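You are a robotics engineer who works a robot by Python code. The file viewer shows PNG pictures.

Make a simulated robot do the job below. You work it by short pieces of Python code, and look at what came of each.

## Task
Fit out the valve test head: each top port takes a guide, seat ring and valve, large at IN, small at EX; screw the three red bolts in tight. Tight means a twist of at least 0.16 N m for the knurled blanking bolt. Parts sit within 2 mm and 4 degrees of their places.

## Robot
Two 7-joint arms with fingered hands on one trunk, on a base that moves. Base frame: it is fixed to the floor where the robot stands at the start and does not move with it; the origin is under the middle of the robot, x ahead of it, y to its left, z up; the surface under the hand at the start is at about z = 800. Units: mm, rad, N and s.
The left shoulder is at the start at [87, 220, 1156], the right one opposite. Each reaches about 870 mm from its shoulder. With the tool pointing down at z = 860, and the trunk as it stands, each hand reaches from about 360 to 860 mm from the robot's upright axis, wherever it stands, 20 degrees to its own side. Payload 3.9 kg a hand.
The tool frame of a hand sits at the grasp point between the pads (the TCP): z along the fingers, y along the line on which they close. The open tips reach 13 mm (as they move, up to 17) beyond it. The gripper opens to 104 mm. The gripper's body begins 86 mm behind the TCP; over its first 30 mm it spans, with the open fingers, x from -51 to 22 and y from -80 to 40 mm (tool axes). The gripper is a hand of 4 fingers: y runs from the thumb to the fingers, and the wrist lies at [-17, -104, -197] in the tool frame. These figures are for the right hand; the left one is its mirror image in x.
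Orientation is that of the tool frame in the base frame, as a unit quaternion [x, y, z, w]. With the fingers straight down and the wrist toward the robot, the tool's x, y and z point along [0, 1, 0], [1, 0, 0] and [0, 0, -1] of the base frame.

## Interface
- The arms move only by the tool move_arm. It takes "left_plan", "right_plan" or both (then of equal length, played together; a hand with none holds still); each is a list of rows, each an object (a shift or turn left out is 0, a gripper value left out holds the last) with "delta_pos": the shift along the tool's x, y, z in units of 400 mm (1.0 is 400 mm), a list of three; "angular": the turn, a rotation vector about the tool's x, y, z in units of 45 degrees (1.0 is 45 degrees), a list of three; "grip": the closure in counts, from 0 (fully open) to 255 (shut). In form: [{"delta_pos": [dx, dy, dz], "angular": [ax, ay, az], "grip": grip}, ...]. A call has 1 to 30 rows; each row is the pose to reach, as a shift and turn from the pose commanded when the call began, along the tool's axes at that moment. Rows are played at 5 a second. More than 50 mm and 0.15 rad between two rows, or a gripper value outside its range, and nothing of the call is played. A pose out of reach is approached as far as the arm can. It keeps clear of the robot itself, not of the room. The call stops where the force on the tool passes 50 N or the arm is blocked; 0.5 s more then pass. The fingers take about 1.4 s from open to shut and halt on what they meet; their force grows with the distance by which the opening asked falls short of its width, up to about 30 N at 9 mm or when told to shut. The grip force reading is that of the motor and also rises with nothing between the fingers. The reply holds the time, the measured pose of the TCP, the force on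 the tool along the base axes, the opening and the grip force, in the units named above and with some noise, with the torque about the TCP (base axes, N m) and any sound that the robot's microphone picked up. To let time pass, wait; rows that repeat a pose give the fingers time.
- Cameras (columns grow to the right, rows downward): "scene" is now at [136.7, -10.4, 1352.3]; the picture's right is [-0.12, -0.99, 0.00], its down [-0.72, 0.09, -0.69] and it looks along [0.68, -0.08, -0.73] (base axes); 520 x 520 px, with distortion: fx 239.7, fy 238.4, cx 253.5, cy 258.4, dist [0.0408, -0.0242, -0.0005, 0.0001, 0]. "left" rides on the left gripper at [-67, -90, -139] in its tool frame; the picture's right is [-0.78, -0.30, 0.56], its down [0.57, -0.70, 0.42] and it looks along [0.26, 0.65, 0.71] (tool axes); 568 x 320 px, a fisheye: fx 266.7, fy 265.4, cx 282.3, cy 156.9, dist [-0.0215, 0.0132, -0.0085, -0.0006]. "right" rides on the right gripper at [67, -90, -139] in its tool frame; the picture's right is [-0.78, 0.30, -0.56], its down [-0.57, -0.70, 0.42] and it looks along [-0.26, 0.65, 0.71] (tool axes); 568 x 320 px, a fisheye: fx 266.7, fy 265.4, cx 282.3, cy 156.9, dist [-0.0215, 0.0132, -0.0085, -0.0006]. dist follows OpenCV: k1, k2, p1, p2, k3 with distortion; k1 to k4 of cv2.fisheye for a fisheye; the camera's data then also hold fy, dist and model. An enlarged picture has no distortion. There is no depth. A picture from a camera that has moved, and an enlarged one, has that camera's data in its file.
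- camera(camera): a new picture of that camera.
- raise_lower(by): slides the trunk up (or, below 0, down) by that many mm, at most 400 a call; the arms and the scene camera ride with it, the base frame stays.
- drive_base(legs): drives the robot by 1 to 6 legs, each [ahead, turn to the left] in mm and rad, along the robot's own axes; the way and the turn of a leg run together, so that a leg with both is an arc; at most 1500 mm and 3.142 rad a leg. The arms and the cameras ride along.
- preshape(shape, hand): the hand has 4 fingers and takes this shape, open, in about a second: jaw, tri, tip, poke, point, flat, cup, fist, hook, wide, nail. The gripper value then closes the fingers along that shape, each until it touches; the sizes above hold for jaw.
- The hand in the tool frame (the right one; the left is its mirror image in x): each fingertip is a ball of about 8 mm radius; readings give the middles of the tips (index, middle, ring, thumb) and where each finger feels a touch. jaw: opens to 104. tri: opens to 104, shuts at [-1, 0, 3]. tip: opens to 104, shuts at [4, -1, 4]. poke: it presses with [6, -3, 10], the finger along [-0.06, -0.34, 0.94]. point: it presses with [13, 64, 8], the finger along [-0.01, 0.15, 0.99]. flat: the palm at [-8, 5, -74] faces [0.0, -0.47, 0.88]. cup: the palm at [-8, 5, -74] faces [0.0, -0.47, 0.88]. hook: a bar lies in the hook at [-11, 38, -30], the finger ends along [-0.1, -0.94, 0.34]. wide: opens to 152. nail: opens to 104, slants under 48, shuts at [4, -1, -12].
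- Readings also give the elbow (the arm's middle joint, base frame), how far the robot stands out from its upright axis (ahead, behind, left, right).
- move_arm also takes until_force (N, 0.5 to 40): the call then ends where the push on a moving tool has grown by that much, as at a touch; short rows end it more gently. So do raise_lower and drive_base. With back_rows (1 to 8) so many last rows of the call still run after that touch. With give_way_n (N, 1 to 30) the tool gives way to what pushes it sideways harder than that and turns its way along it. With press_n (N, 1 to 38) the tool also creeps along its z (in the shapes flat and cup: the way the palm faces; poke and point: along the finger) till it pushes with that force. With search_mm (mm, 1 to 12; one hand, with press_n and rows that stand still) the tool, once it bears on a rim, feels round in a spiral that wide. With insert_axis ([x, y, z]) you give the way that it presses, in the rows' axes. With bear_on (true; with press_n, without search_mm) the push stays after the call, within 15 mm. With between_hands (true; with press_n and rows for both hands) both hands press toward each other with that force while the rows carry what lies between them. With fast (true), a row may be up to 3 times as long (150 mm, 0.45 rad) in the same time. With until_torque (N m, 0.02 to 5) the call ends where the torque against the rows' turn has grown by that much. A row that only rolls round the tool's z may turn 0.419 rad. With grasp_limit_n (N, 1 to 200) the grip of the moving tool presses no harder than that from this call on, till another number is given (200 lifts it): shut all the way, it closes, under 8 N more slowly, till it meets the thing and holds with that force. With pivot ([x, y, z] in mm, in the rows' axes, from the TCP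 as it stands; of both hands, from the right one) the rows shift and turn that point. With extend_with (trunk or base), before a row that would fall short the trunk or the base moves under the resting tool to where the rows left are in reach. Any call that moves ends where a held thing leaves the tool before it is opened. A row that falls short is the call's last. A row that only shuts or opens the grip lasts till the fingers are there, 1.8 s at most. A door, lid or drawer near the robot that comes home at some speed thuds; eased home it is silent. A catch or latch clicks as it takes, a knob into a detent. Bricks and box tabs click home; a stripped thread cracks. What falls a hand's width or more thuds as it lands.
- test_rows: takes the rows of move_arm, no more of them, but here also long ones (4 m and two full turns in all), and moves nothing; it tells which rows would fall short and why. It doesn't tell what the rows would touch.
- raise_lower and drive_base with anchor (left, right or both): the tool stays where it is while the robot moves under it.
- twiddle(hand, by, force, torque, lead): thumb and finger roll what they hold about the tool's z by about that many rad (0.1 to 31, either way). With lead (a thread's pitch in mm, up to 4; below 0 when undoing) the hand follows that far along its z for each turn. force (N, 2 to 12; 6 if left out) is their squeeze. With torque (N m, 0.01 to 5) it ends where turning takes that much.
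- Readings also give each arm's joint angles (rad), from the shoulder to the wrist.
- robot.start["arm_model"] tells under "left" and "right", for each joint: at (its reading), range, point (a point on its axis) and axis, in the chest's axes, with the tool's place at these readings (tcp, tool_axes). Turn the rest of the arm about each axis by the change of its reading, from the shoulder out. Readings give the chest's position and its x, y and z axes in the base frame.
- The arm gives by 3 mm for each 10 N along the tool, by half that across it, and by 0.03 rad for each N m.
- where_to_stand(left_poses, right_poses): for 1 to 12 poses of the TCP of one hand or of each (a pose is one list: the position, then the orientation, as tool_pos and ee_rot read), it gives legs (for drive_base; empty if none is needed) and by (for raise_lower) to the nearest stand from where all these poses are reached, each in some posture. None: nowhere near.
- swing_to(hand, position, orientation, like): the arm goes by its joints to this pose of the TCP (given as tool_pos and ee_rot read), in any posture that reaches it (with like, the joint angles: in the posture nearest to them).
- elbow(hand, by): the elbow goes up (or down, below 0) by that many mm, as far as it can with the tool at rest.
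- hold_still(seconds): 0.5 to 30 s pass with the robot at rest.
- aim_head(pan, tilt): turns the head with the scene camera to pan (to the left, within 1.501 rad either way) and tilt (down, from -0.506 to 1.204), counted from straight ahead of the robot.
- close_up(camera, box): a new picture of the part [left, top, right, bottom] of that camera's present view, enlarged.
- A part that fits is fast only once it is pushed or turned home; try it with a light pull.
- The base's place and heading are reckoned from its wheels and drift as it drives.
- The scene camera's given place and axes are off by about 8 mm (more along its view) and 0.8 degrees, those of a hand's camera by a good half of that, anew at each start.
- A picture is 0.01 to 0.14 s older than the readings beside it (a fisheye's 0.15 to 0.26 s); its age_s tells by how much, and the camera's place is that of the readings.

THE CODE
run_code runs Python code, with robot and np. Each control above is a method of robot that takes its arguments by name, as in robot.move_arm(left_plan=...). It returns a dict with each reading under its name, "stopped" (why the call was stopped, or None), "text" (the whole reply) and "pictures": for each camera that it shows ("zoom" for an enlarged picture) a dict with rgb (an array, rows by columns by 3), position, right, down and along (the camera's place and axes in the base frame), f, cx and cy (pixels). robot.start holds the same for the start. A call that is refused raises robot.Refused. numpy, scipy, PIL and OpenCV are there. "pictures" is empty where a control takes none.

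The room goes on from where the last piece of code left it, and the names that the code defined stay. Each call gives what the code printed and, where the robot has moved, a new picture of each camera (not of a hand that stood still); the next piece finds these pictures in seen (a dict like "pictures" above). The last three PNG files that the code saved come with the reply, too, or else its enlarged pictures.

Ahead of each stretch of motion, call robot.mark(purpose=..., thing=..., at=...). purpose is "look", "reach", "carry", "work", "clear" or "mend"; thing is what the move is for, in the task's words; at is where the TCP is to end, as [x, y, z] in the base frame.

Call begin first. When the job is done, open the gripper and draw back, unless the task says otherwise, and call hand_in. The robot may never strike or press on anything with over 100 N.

Request:
begin()

```text
The code runs in /workdir/runs/start0.
clock: 0.0
left_tool_pos: [579.2, 183.2, 1111.1]
left_ee_rot: [0.708, 0.707, 0.0, -0.001]
left_ft_force: [-0.5, 0.0, 0.2]
left_wrist_torque: [-0.02, 0.0, 0.0]
left_finger_gap: 103.8
left_finger_force: 0.2
left_shape: jaw
left_fingertips: [[-11.5, 59.0, 3.4], [10.5, 59.8, 3.7], [34.3, 60.4, 0.0], [-0.2, -60.1, 1.4]]
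left_joint angles: [0.963, 0.991, -0.447, 2.08, 0.997, -1.78, 0.937]
left_elbow: [291.1, 421.4, 1101.1]
right_tool_pos: [551.3, -256.2, 1087.1]
right_ee_rot: [0.708, 0.707, 0.0, 0.0]
right_ft_force: [0.0, 0.7, -0.2]
right_wrist_torque: [0.01, -0.01, 0.01]
right_finger_gap: 103.7
right_finger_force: 0.1
right_shape: jaw
right_fingertips: [[11.3, 59.5, 3.6], [-10.7, 60.1, 3.2], [-35.4, 59.4, -0.3], [-0.1, -59.9, 1.4]]
right_joint angles: [0.974, 1.593, -0.656, 2.236, 1.321, -1.307, 0.97]
right_elbow: [183.9, -493.6, 1202.2]
trunk travel left (down, up): [-600.0, 340.0]
robot x, y, heading: [3.4, 0.7, 0.001]
stands out: [656.0, 235.0, 497.0, 561.0]
chest position: [-0.5, 0.6, 1147.2]
chest axes: [[1.0, 0.0, -0.0002], [0.0, 1.0, 0.0], [0.0002, 0.0, 1.0]]
head pan, tilt: [-0.119, 0.815]
at 0 s; pictures: scene, right, left
```

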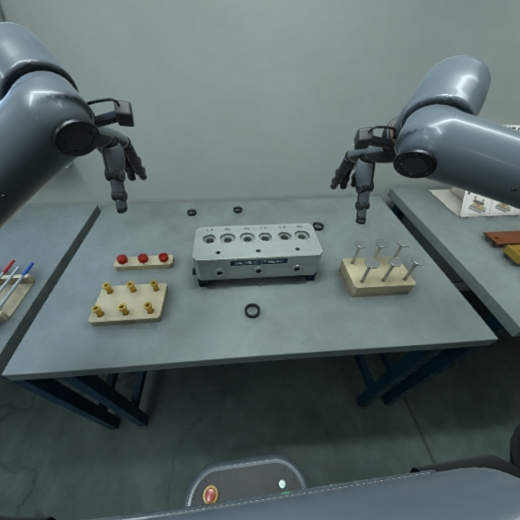

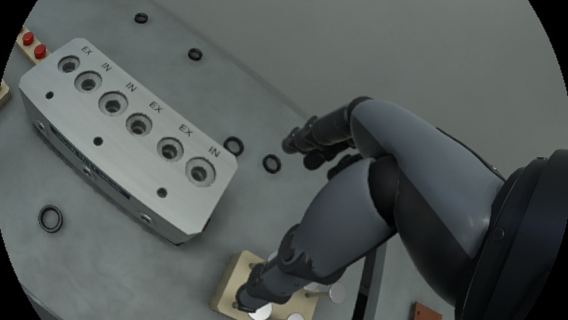

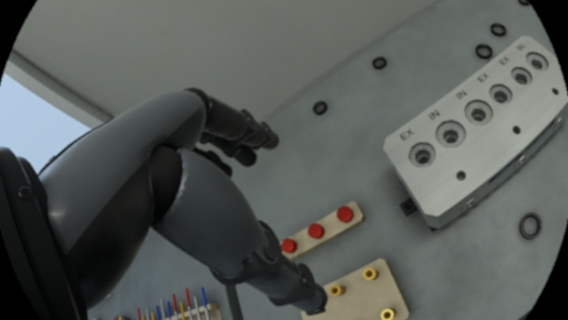

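```python
import numpy as np, cv2
from PIL import Image
print(robot.start.keys())
for k,v in robot.start['pictures'].items():
    print(k,{a:b for a,b in v.items() if a!='rgb'})
print(robot.start['arm_model'])
Z={}
for nm,box in [('head',[180,190,340,350]),('left',[75,220,195,340]),('right',[320,210,440,330])]:
    r=robot.close_up(camera='scene',box=box)
    Z[nm]=r['pictures']['zoom']
    print(nm,{a:b for a,b in Z[nm].items() if a!='rgb'},Z[nm]['rgb'].shape)
print(r['text'])
```

```text
dict_keys(['stopped', 'text', 'clock', 'left_tool_pos', 'left_ee_rot', 'left_ft_force', 'left_wrist_torque', 'left_finger_gap', 'left_finger_force', 'left_shape', 'left_fingertips', 'left_joint angles', 'left_elbow', 'right_tool_pos', 'right_ee_rot', 'right_ft_force', 'right_wrist_torque', 'right_finger_gap', 'right_finger_force', 'right_shape', 'right_fingertips', 'right_joint angles', 'right_elbow', 'trunk travel left (down, up)', 'robot x, y, heading', 'stands out', 'chest position', 'chest axes', 'head pan, tilt', 'pictures', 'arm_model'])
scene {'position': array([ 136.7,  -10.4, 1352.3]), 'right': array([-0.1193, -0.9929,  0.    ]), 'down': array([-0.7226,  0.0868, -0.6858]), 'along': array([ 0.6809, -0.0818, -0.7278]), 'f': 239.7, 'cx': 253.5, 'cy': 258.4, 'fy': 238.4, 'dist': array([ 0.0408, -0.0242, -0.0005,  0.0001,  0.    ]), 'model': 'radial', 'age_s': 0.039}
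right {'position': array([ 461.3, -188.7, 1227.3]), 'right': array([ 0.2948, -0.7767,  0.5566]), 'down': array([-0.7013, -0.5715, -0.4261]), 'along': array([ 0.649 , -0.2648, -0.7132]), 'f': 266.7, 'cx': 282.3, 'cy': 156.9, 'fy': 265.4, 'dist': array([-0.0215,  0.0132, -0.0085, -0.0006]), 'model': 'fisheye', 'age_s': 0.189}
left {'position': array([ 488.9,  115.5, 1252.5]), 'right': array([-0.2975, -0.7754, -0.557 ]), 'down': array([-0.7015,  0.5733, -0.4233]), 'along': array([ 0.6476,  0.2648, -0.7145]), 'f': 266.7, 'cx': 282.3, 'cy': 156.9, 'fy': 265.4, 'dist': array([-0.0215,  0.0132, -0.0085, -0.0006]), 'model': 'fisheye', 'age_s': 0.156}
{'left': {'at': [0.96377, 0.9917, -0.44593, 2.08096, 0.99658, -1.78006, 0.93777], 'range': [[-1.15192, 2.96706], [-0.40143, 2.56563], [-2.56563, 2.56563], [0.03491, 2.51327], [-2.86234, 2.86234], [-2.00713, 2.00713], [-3.00197, 3.00197]], 'point': [[69.8, 153.6, 0.1], [86.7, 220.5, 8.5], [141.6, 284.6, -11.5], [291.7, 419.6, -44.6], [355.7, 345.7, 12.2], [473.5, 199.4, 161.2], [506.6, 199.4, 117.3]], 'axis': [[0.0001, -0.9553, -0.2955], [0.5702, -0.2427, 0.7848], [-0.6327, -0.7392, 0.2311], [0.2268, -0.4621, -0.8573], [-0.3372, 0.7886, -0.5143], [-0.6439, -0.5917, -0.485], [-0.6018, 0.0002, 0.7987]], 'slides': [False, False, False, False, False, False, False], 'tcp': [577.9, 182.5, -35.3], 'tool_axes': [[-0.0001, 1.0, -0.0002], [1.0, 0.0001, -0.0001], [-0.0001, -0.0002, -1.0]]}, 'right': {'at': [0.97354, 1.59401, -0.65694, 2.23629, 1.32139, -1.30725, 0.9711], 'range': [[-1.15192, 2.96706], [-0.40143, 2.56563], [-2.56563, 2.56563], [0.03491, 2.51327], [-2.86234, 2.86234], [-2.00713, 2.00713], [-3.00197, 3.00197]], 'point': [[69.8, -153.5, 0.1], [86.8, -220.4, 8.7], [106.4, -304.0, 20.6], [179.8, -491.6, 56.2], [266.9, -422.7, 77.4],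 [444.9, -272.9, 135.8], [478.0, -273.0, 91.9]], 'axis': [[-0.0001, -0.9553, 0.2955], [-0.5622, -0.2444, -0.7901], [0.2259, -0.9644, 0.1375], [-0.2867, 0.0691, 0.9555], [0.5929, 0.7962, 0.1203], [0.6585, -0.5653, 0.4968], [0.602, -0.0005, -0.7985]], 'slides': [False, False, False, False, False, False, False], 'tcp': [549.4, -256.2, -60.7], 'tool_axes': [[0.0013, 1.0, 0.0003], [1.0, -0.0013, 0.0002], [0.0002, 0.0003, -1.0]]}}
head {'position': array([ 136.7,  -10.4, 1352.3]), 'right': array([-0.1193, -0.9929,  0.    ]), 'down': array([-0.7226,  0.0868, -0.6858]), 'along': array([ 0.6809, -0.0818, -0.7278]), 'f': 778.2, 'cx': 239.0, 'cy': 222.4, 'age_s': 0.039} (520, 520, 3)
left {'position': array([ 136.7,  -10.4, 1352.3]), 'right': array([-0.1193, -0.9929,  0.    ]), 'down': array([-0.7226,  0.0868, -0.6858]), 'along': array([ 0.6809, -0.0818, -0.7278]), 'f': 1038.8, 'cx': 767.1, 'cy': 166.4, 'age_s': 0.039} (520, 520, 3)
right {'position': array([ 136.7,  -10.4, 1352.3]), 'right': array([-0.1193, -0.9929,  0.    ]), 'down': array([-0.7226,  0.0868, -0.6858]), 'along': array([ 0.6809, -0.0818, -0.7278]), 'f': 1038.8, 'cx': -281.3, 'cy': 209.7, 'age_s': 0.039} (520, 520, 3)
4.33 times; it has an f, cx and cy of its own
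at 0 s; pictures: 002_zoom.png, 003_zoom.png, 004_zoom.png
```

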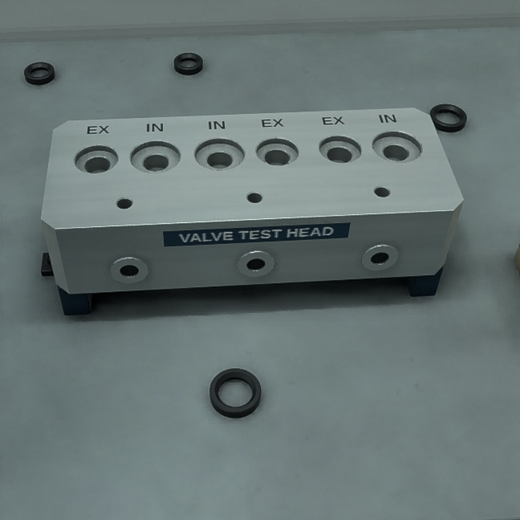

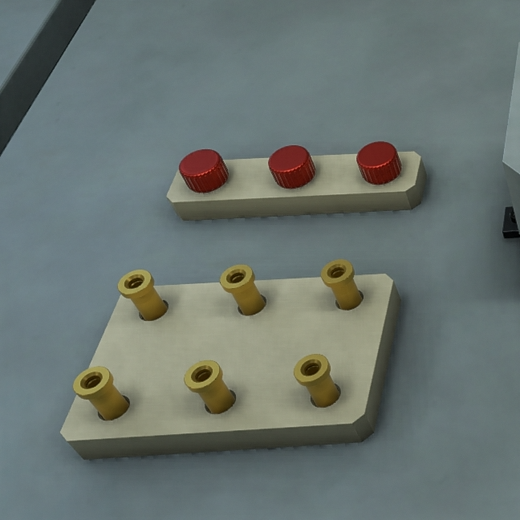

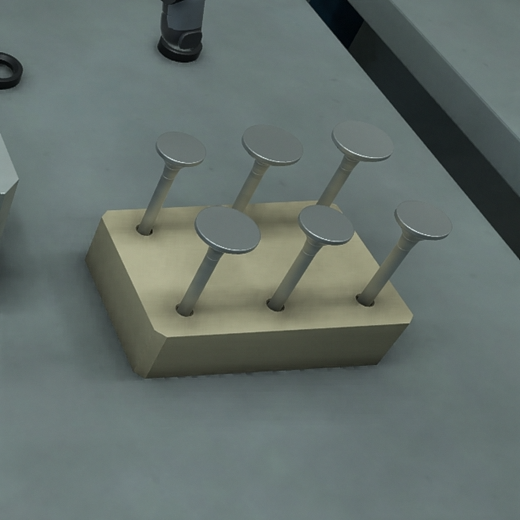

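```python
for nm,cam,box in [('Lhead','left',[360,0,568,260]),('Rhead','right',[10,20,290,260]),('sheet','scene',[410,160,520,270])]:
    r=robot.close_up(camera=cam,box=box)
    Z[nm]=r['pictures']['zoom']
    print(nm,{a:b for a,b in Z[nm].items() if a!='rgb'},Z[nm]['rgb'].shape)
```

```text
Lhead {'position': array([ 488.9,  115.5, 1252.5]), 'right': array([-0.2975, -0.7754, -0.557 ]), 'down': array([-0.7015,  0.5733, -0.4233]), 'along': array([ 0.6476,  0.2648, -0.7145]), 'f': 132.4, 'cx': 283.8, 'cy': 283.8, 'age_s': 0.156} (568, 568, 3)
Rhead {'position': array([ 461.3, -188.7, 1227.3]), 'right': array([ 0.2948, -0.7767,  0.5566]), 'down': array([-0.7013, -0.5715, -0.4261]), 'along': array([ 0.649 , -0.2648, -0.7132]), 'f': 197.3, 'cx': 422.9, 'cy': 422.9, 'age_s': 0.189} (568, 568, 3)
sheet {'position': array([ 136.7,  -10.4, 1352.3]), 'right': array([-0.1193, -0.9929,  0.    ]), 'down': array([-0.7226,  0.0868, -0.6858]), 'along': array([ 0.6809, -0.0818, -0.7278]), 'f': 1137.7, 'cx': -731.0, 'cy': 464.2, 'age_s': 0.039} (520, 520, 3)
at 0 s; pictures: 005_zoom.png, 006_zoom.png, 007_zoom.png
```

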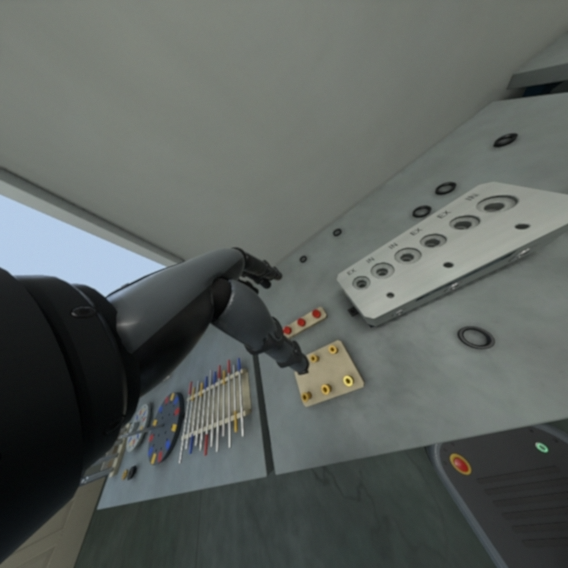

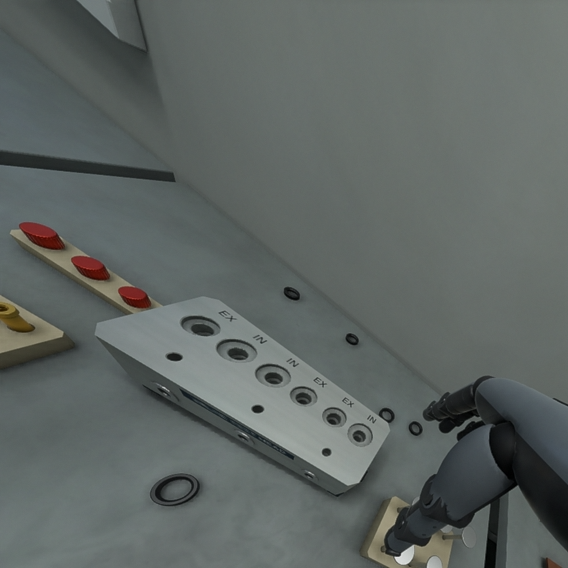

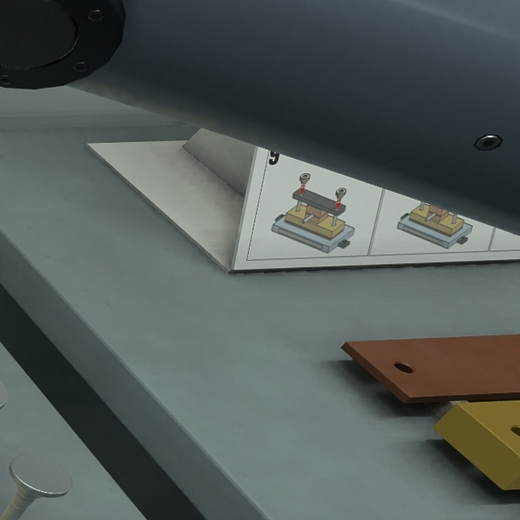

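```python
for nm,cam,box in [('h1','scene',[185,220,265,300]),('h2','scene',[250,215,330,295]),('h3','scene',[232,240,282,290])]:
    r=robot.close_up(camera=cam,box=box)
    Z[nm]=r['pictures']['zoom']
    print(nm,{a:b for a,b in Z[nm].items() if a!='rgb'},Z[nm]['rgb'].shape)
```

```text
h1 {'position': array([ 136.7,  -10.4, 1352.3]), 'right': array([-0.1193, -0.9929,  0.    ]), 'down': array([-0.7226,  0.0868, -0.6858]), 'along': array([ 0.6809, -0.0818, -0.7278]), 'f': 1552.8, 'cx': 443.9, 'cy': 249.5, 'age_s': 0.039} (520, 520, 3)
h2 {'position': array([ 136.7,  -10.4, 1352.3]), 'right': array([-0.1193, -0.9929,  0.    ]), 'down': array([-0.7226,  0.0868, -0.6858]), 'along': array([ 0.6809, -0.0818, -0.7278]), 'f': 1551.0, 'cx': 24.7, 'cy': 282.0, 'age_s': 0.039} (520, 520, 3)
h3 {'position': array([ 136.7,  -10.4, 1352.3]), 'right': array([-0.1193, -0.9929,  0.    ]), 'down': array([-0.7226,  0.0868, -0.6858]), 'along': array([ 0.6809, -0.0818, -0.7278]), 'f': 2480.4, 'cx': 224.0, 'cy': 191.0, 'age_s': 0.039} (520, 520, 3)
at 0 s; pictures: 008_zoom.png, 009_zoom.png, 010_zoom.png
```

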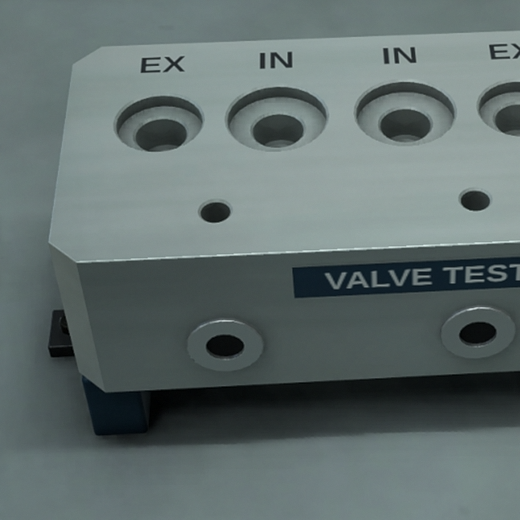

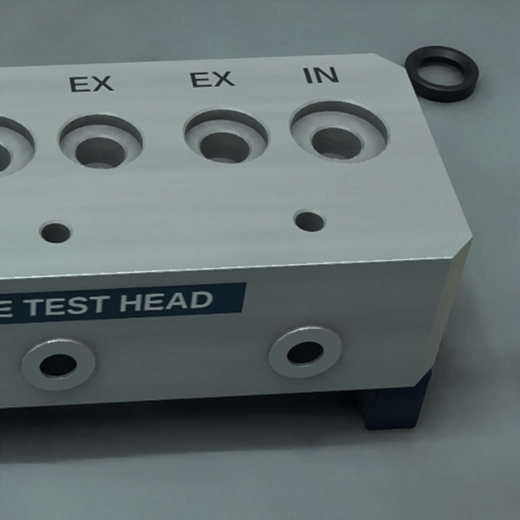

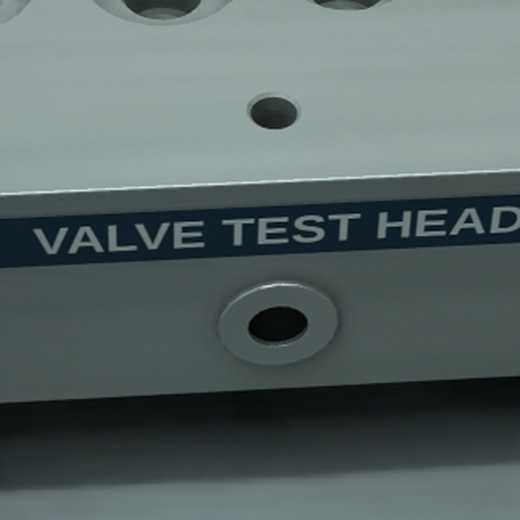

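```python
from scipy.spatial.transform import Rotation as Rot
from scipy.optimize import least_squares
from PIL import ImageDraw
def camR(c): return np.array([c['right'],c['down'],c['along']]).T
def norm_pts(c,uv):
    uv=np.atleast_2d(np.array(uv,float))
    K=np.array([[c['f'],0,c['cx']],[0,c.get('fy',c['f']),c['cy']],[0,0,1.]])
    if 'dist' in c and c.get('model')=='fisheye':
        x=(uv[:,0]-c['cx'])/c['f']; y=(uv[:,1]-c['cy'])/c['fy']
        td=np.hypot(x,y); th=td.copy(); k=c['dist']
        for _ in range(20):
            th=td/(1+k[0]*th**2+k[1]*th**4+k[2]*th**6+k[3]*th**8)
        s=np.sin(th)/np.maximum(td,1e-9)
        return np.c_[x*s,y*s,np.cos(th)]
    if 'dist' in c:
        p=cv2.undistortPoints(uv.reshape(-1,1,2),K,np.array(c['dist'])).reshape(-1,2)
    else:
        p=np.c_[(uv[:,0]-c['cx'])/c['f'],(uv[:,1]-c['cy'])/c.get('fy',c['f'])]
    d=np.c_[p,np.ones(len(p))]
    return d/np.linalg.norm(d,axis=1)[:,None]
def ray(c,uv):
    d=norm_pts(c,uv)@camR(c).T
    return d/np.linalg.norm(d,axis=1)[:,None]
def proj_c(c,q):
    q=np.atleast_2d(q)
    fy=c.get('fy',c['f'])
    if c.get('model')=='fisheye':
        r=np.hypot(q[:,0],q[:,1]); th=np.arctan2(r,q[:,2]); k=c['dist']
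        td=th*(1+k[0]*th**2+k[1]*th**4+k[2]*th**6+k[3]*th**8)
        s=td/np.maximum(r,1e-9)
        return np.c_[c['cx']+c['f']*q[:,0]*s,c['cy']+fy*q[:,1]*s]
    x=q[:,0]/q[:,2]; y=q[:,1]/q[:,2]
    if 'dist' in c:
        k1,k2,p1,p2,k3=c['dist']; r2=x*x+y*y; f=1+k1*r2+k2*r2**2+k3*r2**3
        x,y=x*f+2*p1*x*y+p2*(r2+2*x*x), y*f+p1*(r2+2*y*y)+2*p2*x*y
    return np.c_[c['cx']+c['f']*x,c['cy']+fy*y]
def proj(c,P):
    P=np.atleast_2d(np.array(P,float))
    return proj_c(c,(P-c['position'])@np.linalg.inv(camR(c)).T)
def onz(c,uv,z):
    d=ray(c,uv); t=(z-c['position'][2])/d[:,2]
    return c['position']+d*t[:,None]
def tri(obs):
    A=np.zeros((3,3));b=np.zeros(3)
    for c,uv in obs:
        d=ray(c,uv)[0]; M=np.eye(3)-np.outer(d,d); A+=M; b+=M@c['position']
    P=np.linalg.solve(A,b)
    return P,[round(float(np.linalg.norm(np.cross(ray(c,uv)[0],P-c['position']))),1) for c,uv in obs]
S0=robot.start['pictures']
np.set_printoptions(precision=2,suppress=True,linewidth=160)
pts={'h1':[(Z['head'],(124,203.5)),(S0['right'],(49.5,95)),(S0['left'],(461,175))],
'h2':[(Z['head'],(255,198)),(S0['right'],(98,141.5)),(S0['left'],(516,130))],
'h3':[(Z['head'],(382,192)),(S0['right'],(162,192)),(S0['left'],(555,92))],
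'p1':[(Z['head'],(96,158)),(S0['right'],(68,63)),(S0['left'],(422,154))],
'p6':[(Z['head'],(397,146)),(S0['right'],(201,171)),(S0['left'],(537,61))],
'rf':[(Z['head'],(235,389)),(S0['right'],(50,218)),(S0['left'],(529,226))],
'r1':[(Z['head'],(39,71)),(S0['right'],(141,18)),(S0['left'],(320,108))],
'r2':[(Z['head'],(188,61)),(S0['right'],(195,54)),(S0['left'],(379,63))],
'b3':[(Z['left'],(378,155)),(S0['right'],(41,49)),(S0['left'],(345,213))],
}
for k,o in pts.items(): print(k,*tri(o))
for nm,cam,box in [('l1','left',[390,110,490,210]),('r1','right',[130,110,240,220]),('l2','left',[270,190,400,320])]:
    r=robot.close_up(camera=cam,box=box)
    Z[nm]=r['pictures']['zoom']
    print(nm,{a:b for a,b in Z[nm].items() if a!='rgb'},Z[nm]['rgb'].shape)
```

```text
h1 [585.59  29.74 914.01] [5.4, 4.2, 3.3]
h2 [581.77 -76.16 913.06] [6.4, 4.4, 4.7]
h3 [ 578.36 -181.52  912.57] [7.6, 5.0, 5.8]
p1 [642.89  53.62 914.78] [6.4, 4.5, 3.7]
p6 [ 635.29 -209.23  911.88] [9.1, 5.2, 6.7]
rf [472.73 -47.36 799.17] [2.5, 2.4, 2.0]
r1 [950.41 143.13 795.02] [9.8, 4.6, 6.7]
r2 [954.93 -40.74 793.94] [11.1, 5.8, 7.4]
b3 [677.9  205.34 826.16] [5.0, 3.5, 1.7]
l1 {'position': array([ 488.9,  115.5, 1252.5]), 'right': array([-0.3 , -0.78, -0.56]), 'down': array([-0.7 ,  0.57, -0.42]), 'along': array([ 0.65,  0.26, -0.71]), 'f': 955.1, 'cx': -409.8, 'cy': 268.6, 'age_s': 0.156} (568, 568, 3)
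r1 {'position': array([ 461.3, -188.7, 1227.3]), 'right': array([ 0.29, -0.78,  0.56]), 'down': array([-0.7 , -0.57, -0.43]), 'along': array([ 0.65, -0.26, -0.71]), 'f': 1129.5, 'cx': 748.4, 'cy': 242.6, 'age_s': 0.189} (568, 568, 3)
l2 {'position': array([ 488.9,  115.5, 1252.5]), 'right': array([-0.3 , -0.78, -0.56]), 'down': array([-0.7 ,  0.57, -0.42]), 'along': array([ 0.65,  0.26, -0.71]), 'f': 870.1, 'cx': 64.0, 'cy': -109.4, 'age_s': 0.156} (568, 568, 3)
at 0 s; pictures: 011_zoom.png, 012_zoom.png, 013_zoom.png
```

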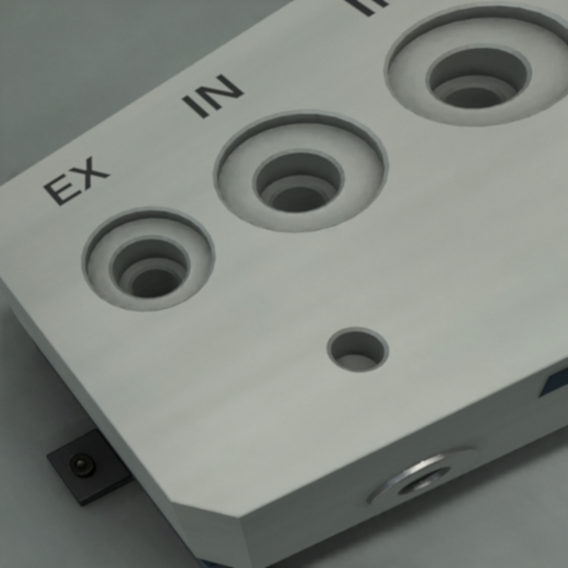

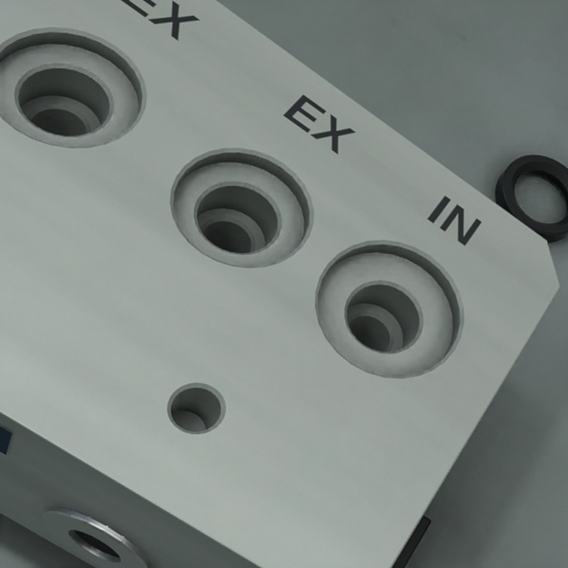

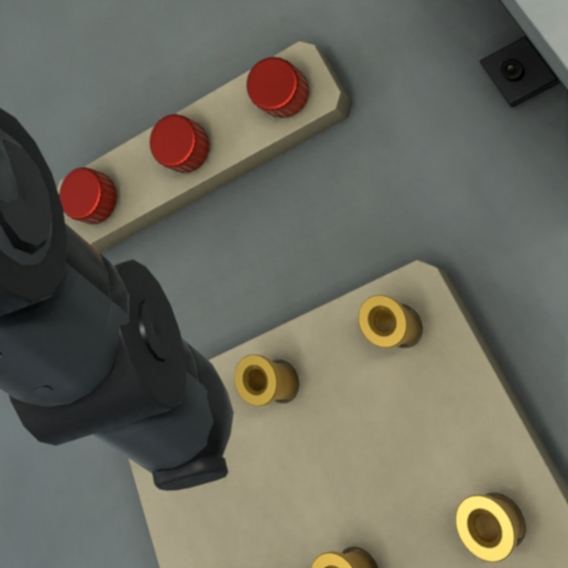

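```python
np.set_printoptions(precision=3,suppress=True,linewidth=170)
for i in range(4):
    r=robot.camera(camera='left')
    c=r['pictures']['left']; print(c['position'],c['along'],c['right'],r.get('left_tool_pos'),r.get('left_ee_rot'))
print(r.keys()); print(r['text'])
import inspect
print([m for m in dir(robot) if not m.startswith('_')])
```

```text
[ 488.9  115.5 1252.5] [ 0.648  0.265 -0.715] [-0.297 -0.775 -0.557] None None
[ 488.9  115.5 1252.5] [ 0.648  0.265 -0.715] [-0.297 -0.775 -0.557] None None
[ 488.9  115.5 1252.5] [ 0.648  0.265 -0.715] [-0.297 -0.775 -0.557] None None
[ 488.9  115.5 1252.5] [ 0.648  0.265 -0.715] [-0.297 -0.775 -0.557] None None
dict_keys(['stopped', 'text', 'taken', 'pictures'])
taken
['Refused', 'start']
at 0 s; pictures: none, as the robot has not moved
```

```python
from scipy.ndimage import map_coordinates, gaussian_filter
CORR={k:np.zeros(6) for k in ('scene','left','right')}   # rotvec (cam frame), shift (cam frame)
def corr(c,x=None):
    x=CORR[c['cam']] if x is None else x
    R=camR(c); U,_,Vt=np.linalg.svd(R); R=U@Vt
    R2=R@Rot.from_rotvec(x[:3]).as_matrix()
    d=dict(c); d['position']=c['position']+R@x[3:]; d['right'],d['down'],d['along']=R2.T
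    return d
def cur(cam):
    c=dict(robot.camera(camera=cam)['pictures'][cam]); c['cam']=cam; return c
def zoom_at(cam,P,half,c0=None,minpx=None):
    c0=c0 or cur(cam); c=corr(c0)
    P=np.array(P,float)
    d=P-c['position']; d/=np.linalg.norm(d)
    a=np.cross(d,c['down']); a/=np.linalg.norm(a); b=np.cross(d,a)
    uv=proj(c,[P+half*a,P-half*a,P+half*b,P-half*b]); m=proj(c,P)[0]
    h=max(np.abs(uv-m).max(), minpx or 20)
    H,W=c0['rgb'].shape[:2]
    box=[max(0,m[0]-h),max(0,m[1]-h),min(W,m[0]+h),min(H,m[1]+h)]
    z=dict(robot.close_up(camera=cam,box=[int(round(v)) for v in box])['pictures']['zoom']); z['cam']=cam
    return z
def topview(c0,P,half,s=6,raw=False):
    c=c0 if raw else corr(c0)
    hx,hy=(half,half) if np.isscalar(half) else half
    xs=P[0]+hx-(np.arange(int(2*hx*s))+.5)/s; ys=P[1]+hy-(np.arange(int(2*hy*s))+.5)/s
    X,Y=np.meshgrid(xs,ys,indexing='ij')
    uv=proj(c,np.c_[X.ravel(),Y.ravel(),np.full(X.size,P[2])])
    return cv2.remap(np.ascontiguousarray(c0['rgb']),uv[:,0].reshape(X.shape).astype('f4'),uv[:,1].reshape(X.shape).astype('f4'),cv2.INTER_CUBIC)
def save(name,ims,cols=3,gain=None):
    ims=[np.array(i) for i in ims]
    h=max(i.shape[0] for i in ims); w=max(i.shape[1] for i in ims)
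    cols=min(cols,len(ims)); rows=-(-len(ims)//cols)
    o=np.zeros((rows*h,cols*w,3),'u1')
    for k,i in enumerate(ims): o[k//cols*h:k//cols*h+i.shape[0],k%cols*w:k%cols*w+i.shape[1]]=i
    if gain: o=(255*(o/255.)**gain).astype('u1')
    Image.fromarray(o).save(name)
def circ3(P,r,n=72,ax=(0,0,1)):
    a=np.linspace(0,2*np.pi,n,endpoint=False); ax=np.array(ax,float); ax/=np.linalg.norm(ax)
    e1=np.cross([0,1,0],ax); e1/=np.linalg.norm(e1); e2=np.cross(ax,e1)
    return np.array(P)+r*(np.outer(np.cos(a),e1)+np.outer(np.sin(a),e2))
def draw(c0,circles=(),points=(),col=(255,0,0),im=None):
    c=corr(c0); im=np.ascontiguousarray(c0['rgb']).copy() if im is None else im
    for cc in circles:
        uv=proj(c,circ3(cc[0],cc[1],36,*(cc[2:])))
        for p in uv: cv2.circle(im,(int(round(p[0]*16)),int(round(p[1]*16))),12,col,-1,cv2.LINE_AA,4)
    for P in points:
        p=proj(c,P)[0]; cv2.drawMarker(im,(int(round(p[0])),int(round(p[1]))),(0,255,0),cv2.MARKER_CROSS,9,1)
    return im
C0={k:cur(k) for k in CORR}
p1=np.array([642.9,53.6,913]); p6=np.array([635.3,-209.2,913])
ports0=[p1+(p6-p1)*i/5 for i in range(6)]
holes0=[np.array(v) for v in ([585.6,29.7,913],[581.8,-76.2,913],[578.4,-181.5,913])]
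V={}
for cam in CORR:
    for j,y in enumerate([27,-78,-183]):
        V[cam,j]=zoom_at(cam,[615,y,913],62,C0[cam])
save('a.png',[topview(V[cam,j],[615,y,913],62,3.5) for cam in CORR for j,y in enumerate([27,-78,-183])])
```

```text
at 0 s; pictures: a.png
```

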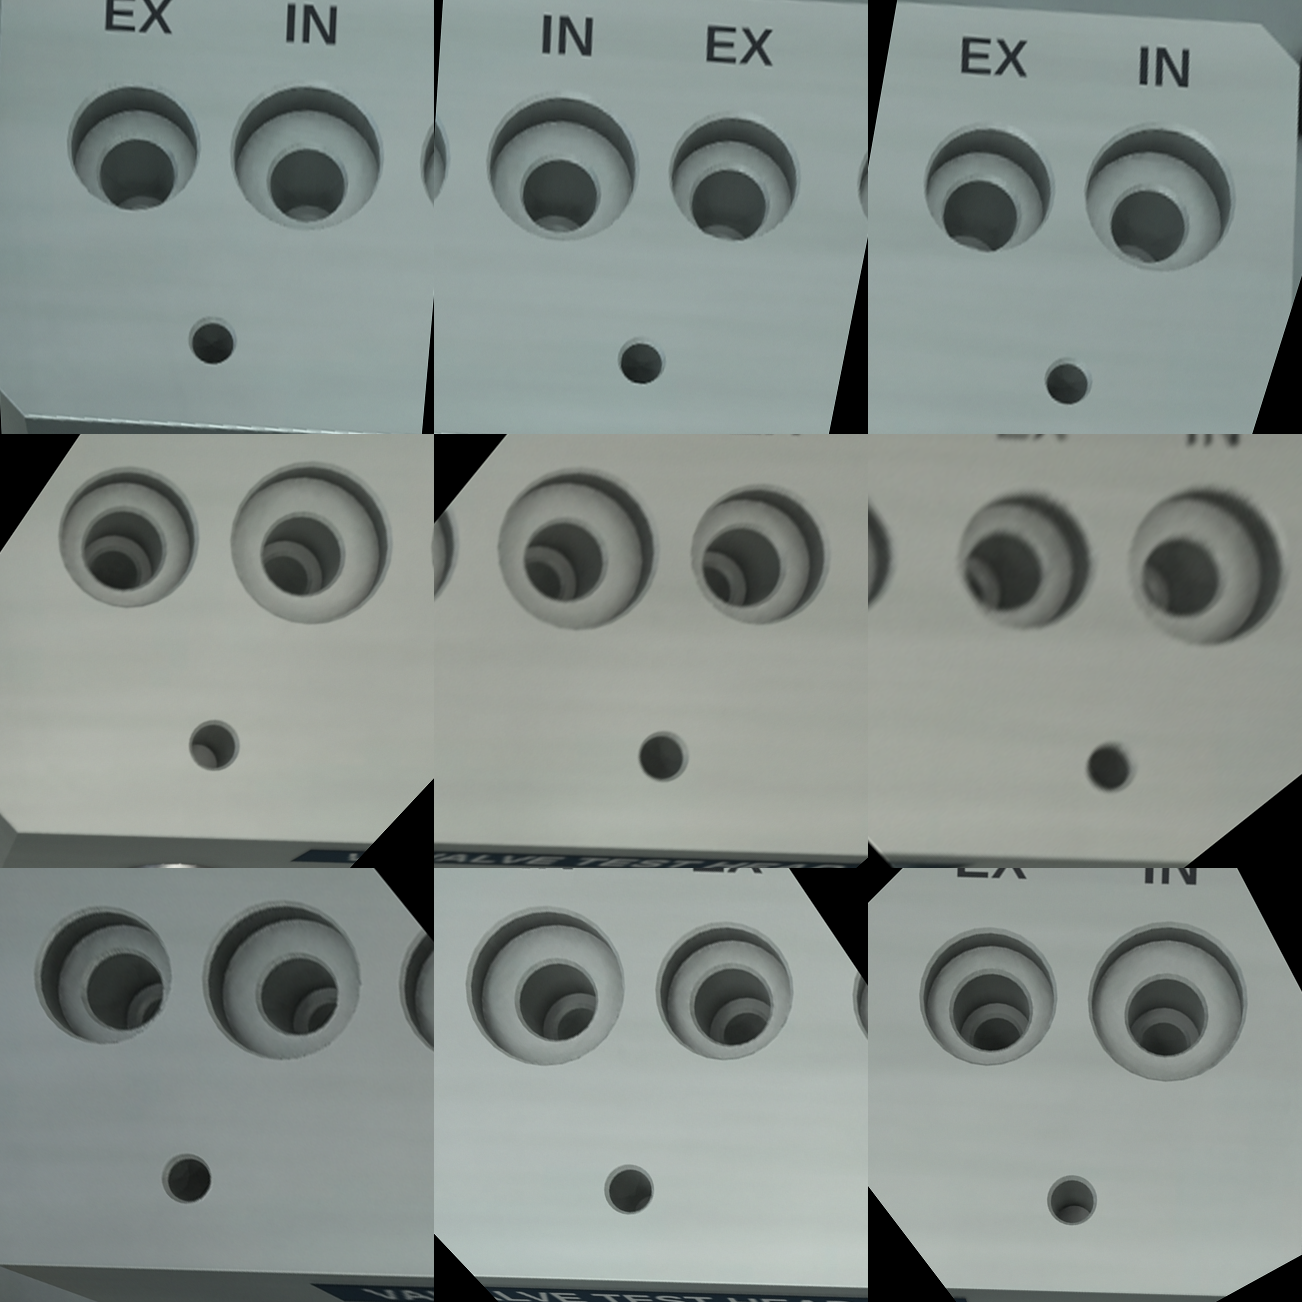

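```python
rings0={'rf':[472.7,-47.4,806],'r1':[950,143,803],'r2':[955,-40,803]}
for k,uv in {'r3':(484,51),'r4':(498,30)}.items(): rings0[k]=onz(C0['left'],uv,805)[0]
print(onz(C0['right'],[(234,146),(272,163),(141,18),(195,54),(50,218)],805))
print(onz(C0['left'],[(484,51),(498,30),(524,2),(320,108),(379,63),(529,226)],805))
print(onz(Z['head'],[(449,115)],805))
print(proj(C0['scene'],onz(C0['right'],[(234,146),(272,163)],805)))
```

```text
[[ 791.769 -240.925  805.   ]
 [ 813.812 -329.328  805.   ]
 [ 941.566  141.106  805.   ]
 [ 947.293  -38.922  805.   ]
 [ 474.158  -47.395  805.   ]]
[[ 793.769 -245.326  805.   ]
 [ 814.094 -332.71   805.   ]
 [ 829.556 -503.141  805.   ]
 [ 949.693  143.873  805.   ]
 [ 953.906  -40.086  805.   ]
 [ 473.41   -47.309  805.   ]]
[[ 783.649 -323.07   805.   ]]
[[295.448 225.727]
 [317.607 220.105]]
at 0 s; pictures: none, as the robot has not moved
```

```python
rings0=[np.array(v,float) for v in ([474,-47,806],[946,142,806],[950,-39,806],[793,-243,806],[814,-331,806],[828,-500,806])]
ims=[]
for cam in ['left','right','scene']:
    for j,P in enumerate(rings0):
        uv=proj(C0[cam],P)[0]; H,W=C0[cam]['rgb'].shape[:2]
        if -5<uv[0]<W+5 and -5<uv[1]<H+5:
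            V[cam,'ring',j]=zoom_at(cam,P,45,C0[cam])
            ims.append(topview(V[cam,'ring',j],P,40,3))
        else: ims.append(np.zeros((240,240,3),'u1'))
save('a.png',ims,6,gain=0.7)
ims=[]
for cam in ['left','right']:
    for j,y in enumerate([260]):
        pass
V['left','bolts']=zoom_at('left',[680,260,826],90,C0['left'])
V['scene','bolts']=zoom_at('scene',[680,260,826],90,C0['scene'])
V['right','valves']=zoom_at('right',[510,-380,900],100,C0['right'])
V['left','guides']=zoom_at('left',[520,250,840],100,C0['left'])
save('b.png',[V['left','bolts']['rgb'],V['scene','bolts']['rgb'],V['right','valves']['rgb'],V['left','guides']['rgb']],2)
```

```text
at 0 s; pictures: a.png, b.png
```

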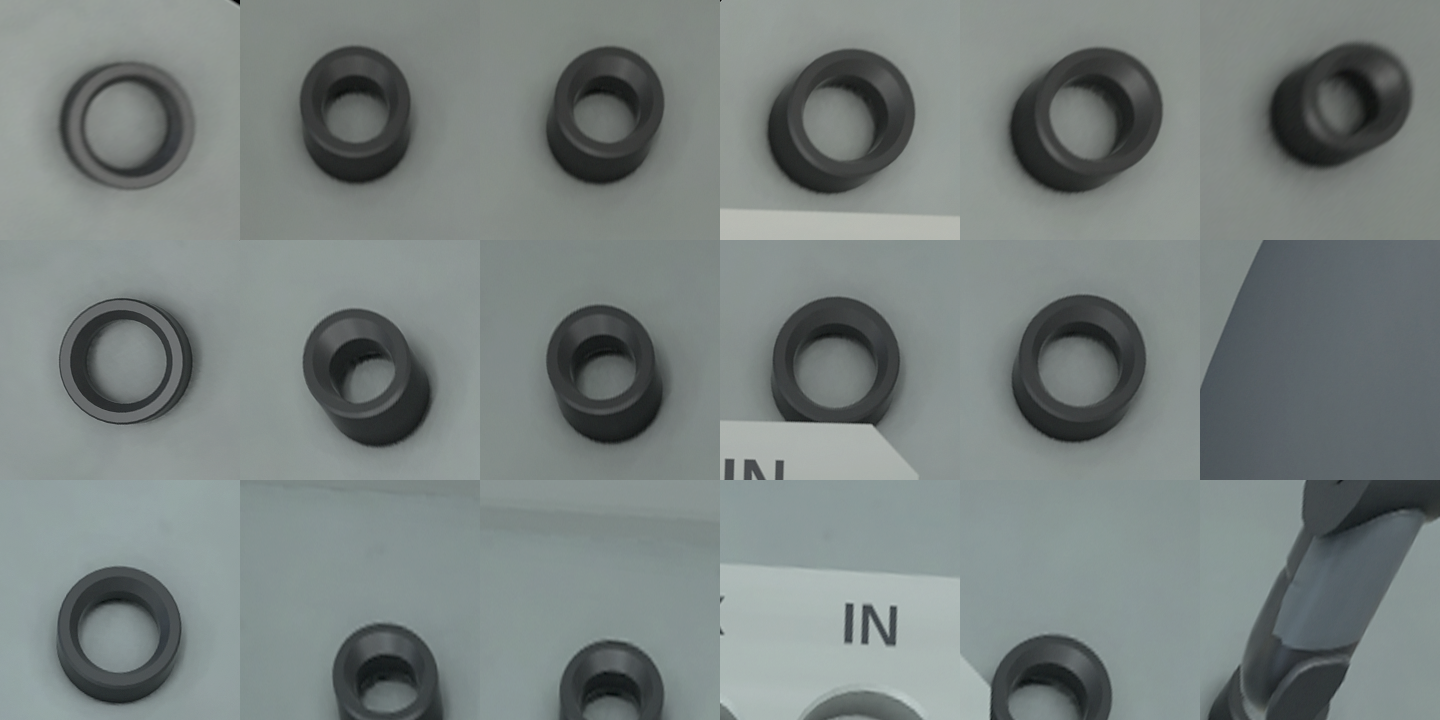

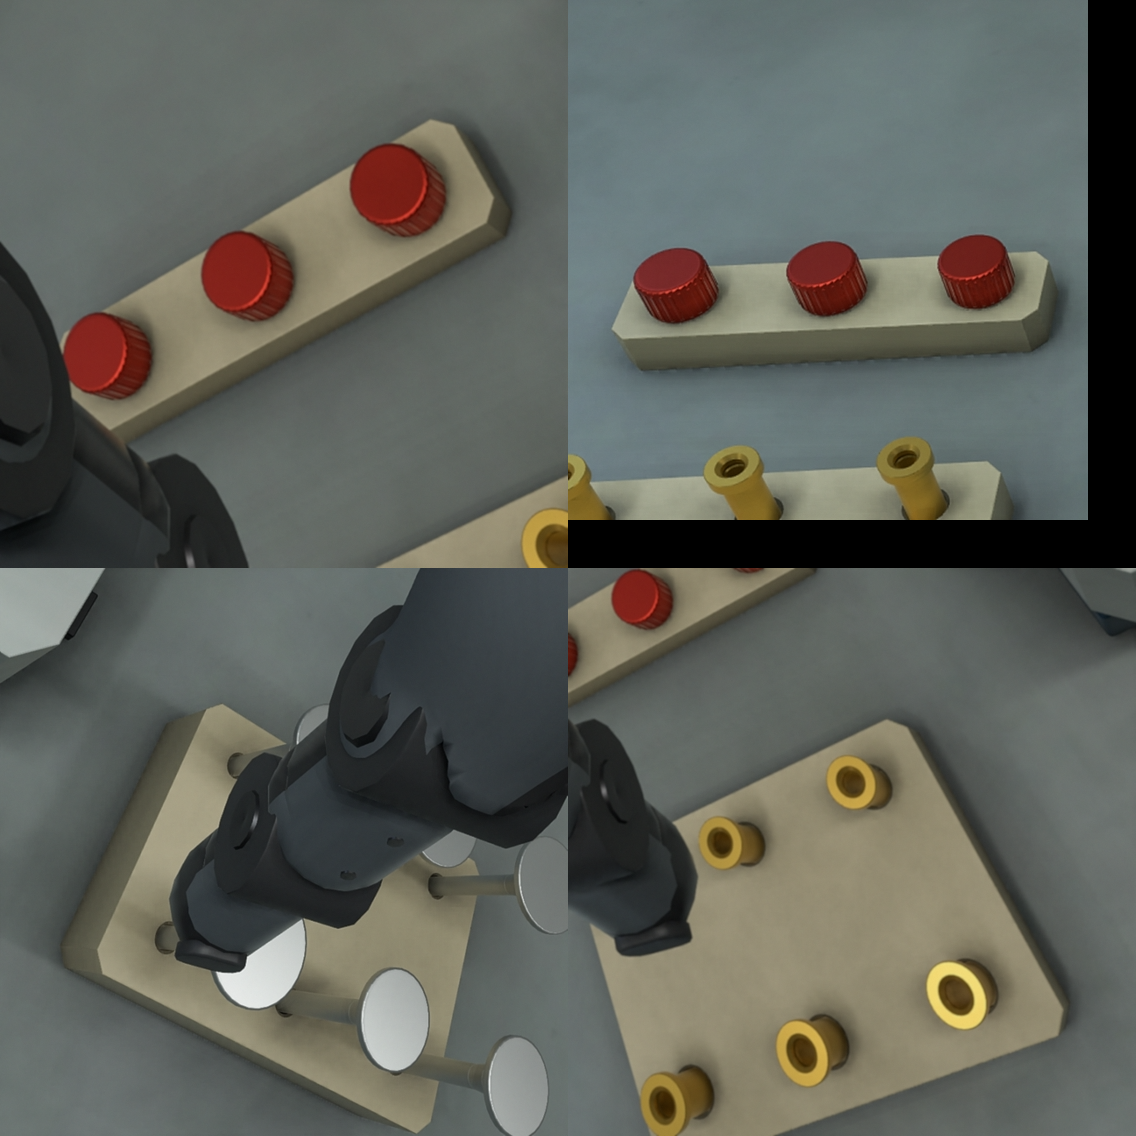

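```python
def feat(rgb,mode):
    a=rgb.astype(float)
    if mode=='gray': return np.log(a.mean(2)+12)
    if mode=='red': return np.log(a[...,0]+12)-np.log(a[...,1]+12)
    if mode=='yel': return np.log(a[...,0]+12)-np.log(a[...,2]+12)
def fitcirc(c0,P,r,pol=1,w=6,dr=1.0,mode='gray',clip=0.12,arc=None,s=8,fixr=False,win=0.45,sig=1.3):
    """pol=+1: brighter outside, -1: darker outside, 0 any. returns dict with centre at z=P[2], radius, edge pixels"""
    P=np.array(P,float); half=r+w+dr+3
    half=np.ceil(half)
    im=topview(c0,P,half,s); g=gaussian_filter(feat(im,mode),sig)
    gi,gj=np.gradient(g); gi*=s; gj*=s
    N=im.shape[0]; ctr=(N-1)/2
    a=np.linspace(0,2*np.pi,72,endpoint=False) if arc is None else np.radians(np.linspace(arc[0],arc[1],72))
    ui,uj=-np.cos(a),-np.sin(a)      # angle in base frame
    valid=(im.sum(2)>0).astype('f4'); valid=cv2.erode(valid,np.ones((9,9)))
    gi*=valid; gj*=valid
    def G(ci,cj,rr):
        I=ci[...,None]+rr[...,None]*s*ui; J=cj[...,None]+rr[...,None]*s*uj
        v=map_coordinates(gi,[I,J],order=1)*ui+map_coordinates(gj,[I,J],order=1)*uj
        return np.abs(v) if pol==0 else pol*v
    o=np.arange(-w,w+.01,.25)*s; rs=np.array([r]) if fixr else np.arange(r-dr,r+dr+.01,.2)
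    best=(-1e9,)
    CI,CJ=np.meshgrid(ctr+o,ctr+o,indexing='ij')
    for rr in rs:
        sc=np.clip(G(CI,CJ,np.full(CI.shape,rr)),-clip,clip).mean(-1)
        k=np.unravel_index(sc.argmax(),sc.shape)
        if sc[k]>best[0]: best=(sc[k],CI[k],CJ[k],rr)
    _,ci,cj,rr=best
    for it in range(3):
        t=np.arange(-win,win+.001,.03)
        v=G(np.full(t.shape,ci),np.full(t.shape,cj),rr+t)
        k=v.argmax(0); ok=(k>0)&(k<len(t)-1)&(v.max(0)>clip*0.25)
        re=rr+t[k]; I=(ci+re*s*ui)[ok]; J=(cj+re*s*uj)[ok]
        if ok.sum()<8: break
        f=lambda x: np.hypot(I-x[0],J-x[1])/s-(r if fixr else x[2])
        sol=least_squares(f,[ci,cj,rr],loss='soft_l1',f_scale=0.06); ci,cj,rr=sol.x
        if fixr: rr=r
    res=np.abs(np.hypot(I-ci,J-cj)/s-rr); good=res<0.25
    W=np.c_[P[0]-(I-ctr)/s,P[1]-(J-ctr)/s,np.full(len(I),P[2])][good]
    Cn=np.array([P[0]-(ci-ctr)/s,P[1]-(cj-ctr)/s,P[2]])
    vis=im.copy()
    for i,j in zip(I[good],J[good]): cv2.circle(vis,(int(round(j)),int(round(i))),1,(255,0,255),-1)
    cv2.drawMarker(vis,(int(round(cj)),int(round(ci))),(0,255,0),cv2.MARKER_CROSS,9,1)
    cc=corr(c0)
    return dict(P=Cn,r=rr,n=int(good.sum()),pic=c0,uv=proj(cc,W) if len(W) else np.zeros((0,2)),cuv=proj(cc,Cn)[0],vis=cv2.resize(vis,(216,216),interpolation=cv2.INTER_AREA))
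OBS=[]
KIND=['EX','IN','IN','EX','EX','IN']
ims=[]
off={'scene':np.array([-11,-2,0]),'left':np.array([2,0,0]),'right':np.array([1,3,0])}
tmp=[]
for cam in CORR:
    for i in range(6):
        f=fitcirc(V[cam,i//2],ports0[i]+off[cam],22.6 if KIND[i]=='IN' else 19.6,pol=1,w=7,dr=1.2 if cam=='scene' else 0.6,clip=0.06)
        f['id']=('port',i); tmp.append(f); ims.append(f['vis']); print(cam,f['id'],f['P'],round(f['r'],2),f['n'])
for cam in CORR:
    for i in range(3):
        f=fitcirc(V[cam,i],holes0[i]+off[cam]-[0,0,1],6,pol=1,w=7,dr=0.5,clip=0.6)
        f['id']=('hole',i); tmp.append(f); ims.append(f['vis']); print(cam,f['id'],f['P'],round(f['r'],2),f['n'])
save('a.png',ims,6)
```

```text
scene ('port', 0) [635.885  50.793 913.   ] 18.9 42
scene ('port', 1) [632.934   1.299 913.   ] 21.79 44
scene ('port', 2) [629.873 -52.886 913.   ] 21.65 44
scene ('port', 3) [ 627.027 -101.991  913.   ] 18.66 46
scene ('port', 4) [ 623.873 -155.766  913.   ] 18.63 39
scene ('port', 5) [ 621.053 -204.596  913.   ] 21.52 45
left ('port', 0) [646.626  52.645 913.   ] 19.21 54
left ('port', 1) [645.129   0.606 913.   ] 22.26 55
left ('port', 2) [643.479 -56.512 913.   ] 22.11 60
left ('port', 3) [ 641.916 -108.408  913.   ] 18.97 59
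left ('port', 4) [ 640.004 -164.309  913.   ] 18.96 24
left ('port', 5) [ 638.766 -216.851  913.   ] 21.95 43
right ('port', 0) [646.393  59.579 913.   ] 19.62 60
right ('port', 1) [644.176   7.698 913.   ] 21.66 66
right ('port', 2) [643.3   -47.821 913.   ] 22.73 71
right ('port', 3) [641.876 -99.001 913.   ] 19.69 72
right ('port', 4) [ 640.272 -155.39   913.   ] 19.69 72
right ('port', 5) [ 638.83  -206.653  913.   ] 22.78 72
scene ('hole', 0) [579.85   28.283 912.   ] 5.74 72
scene ('hole', 1) [574.08  -75.398 912.   ] 5.7 72
scene ('hole', 2) [ 568.224 -178.305  912.   ] 5.69 72
left ('hole', 0) [587.764  28.03  912.   ] 6.36 56
left ('hole', 1) [584.806 -81.553 912.   ] 6.04 72
left ('hole', 2) [ 581.776 -190.576  912.   ] 5.83 48
right ('hole', 0) [588.219  35.634 912.   ] 6.0 72
right ('hole', 1) [585.118 -71.776 912.   ] 6.05 72
right ('hole', 2) [ 582.058 -179.323  912.   ] 6.08 70
at 0 s; pictures: a.png
```

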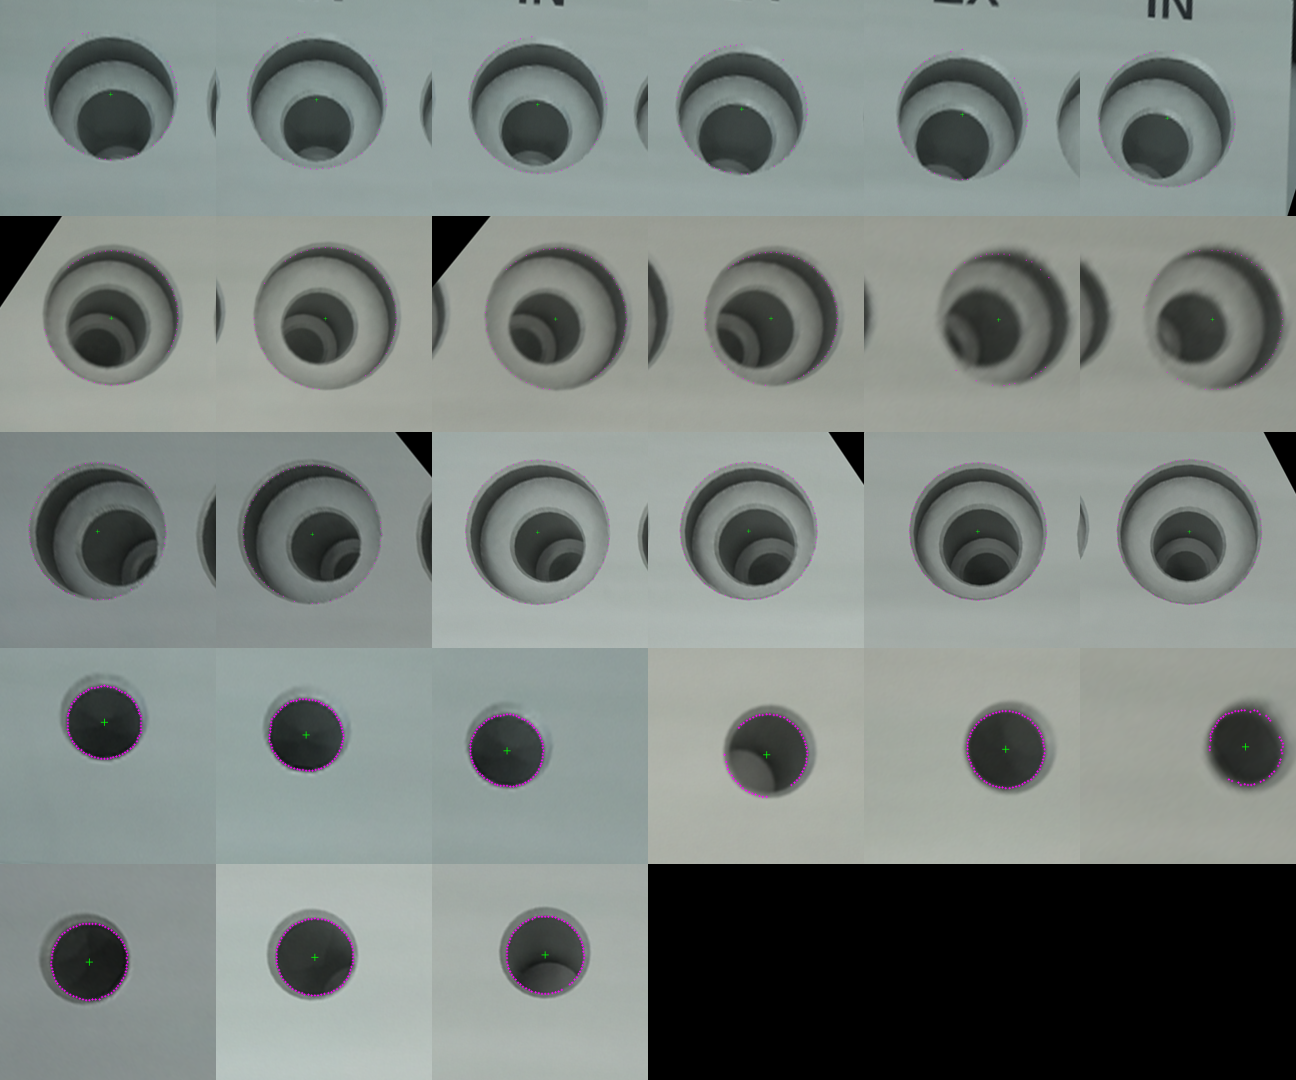

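```python
OBS=[f for f in tmp if not ((f['pic']['cam']=='left' and f['id'][0]=='port' and f['id'][1]>=4) or (f['pic']['cam']=='left' and f['id']==('hole',2)) or (f['pic']['cam']=='right' and f['id']==('port',1)))]
# rough 3D for guides, bolts, valves
gs=[(136,280),(238,275),(338,270),(93,379),(203,373),(312,366)]
gl={1:(719,843),2:(852,782),3:(665,1104),4:(802,1053),5:(957,995)}
for i,uv in gl.items(): print('guide',i,*tri([(Z['left'],gs[i]),(V['left','guides'],(uv[0]-568,uv[1]-568))]))
for i,(a,b) in enumerate(zip([(674-568,269),(823-568,262),(974-568,257)],[(95,352),(237,270),(389,182)])): print('bolt',i,*tri([(V['scene','bolts'],a),(V['left','bolts'],b)]))
vs=[(181,148),(272,143),(361,140),(228,228),(326,223),(423,218)]
for i,uv in {4:(396,1017-568),5:(518,1084-568),2:(548,886-568)}.items(): print('valve',i,*tri([(Z['right'],vs[i]),(V['right','valves'],uv)]))
```

```text
guide 1 [561.171 270.175 843.123] [4.4, 4.4]
guide 2 [559.512 209.113 840.347] [2.8, 2.8]
guide 3 [489.935 329.236 850.876] [3.8, 3.8]
guide 4 [488.212 270.512 847.893] [3.5, 3.5]
guide 5 [486.323 210.001 846.265] [2.6, 2.6]
bolt 0 [685.086 330.398 823.146] [5.9, 5.9]
bolt 1 [686.419 270.837 817.465] [4.0, 4.0]
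bolt 2 [687.601 209.457 811.291] [2.6, 2.6]
valve 4 [ 514.811 -430.264  890.984] [4.4, 4.4]
valve 5 [ 512.256 -492.332  892.044] [6.0, 6.0]
valve 2 [ 589.17  -500.132  885.145] [6.4, 6.4]
at 0 s; pictures: none, as the robot has not moved
```

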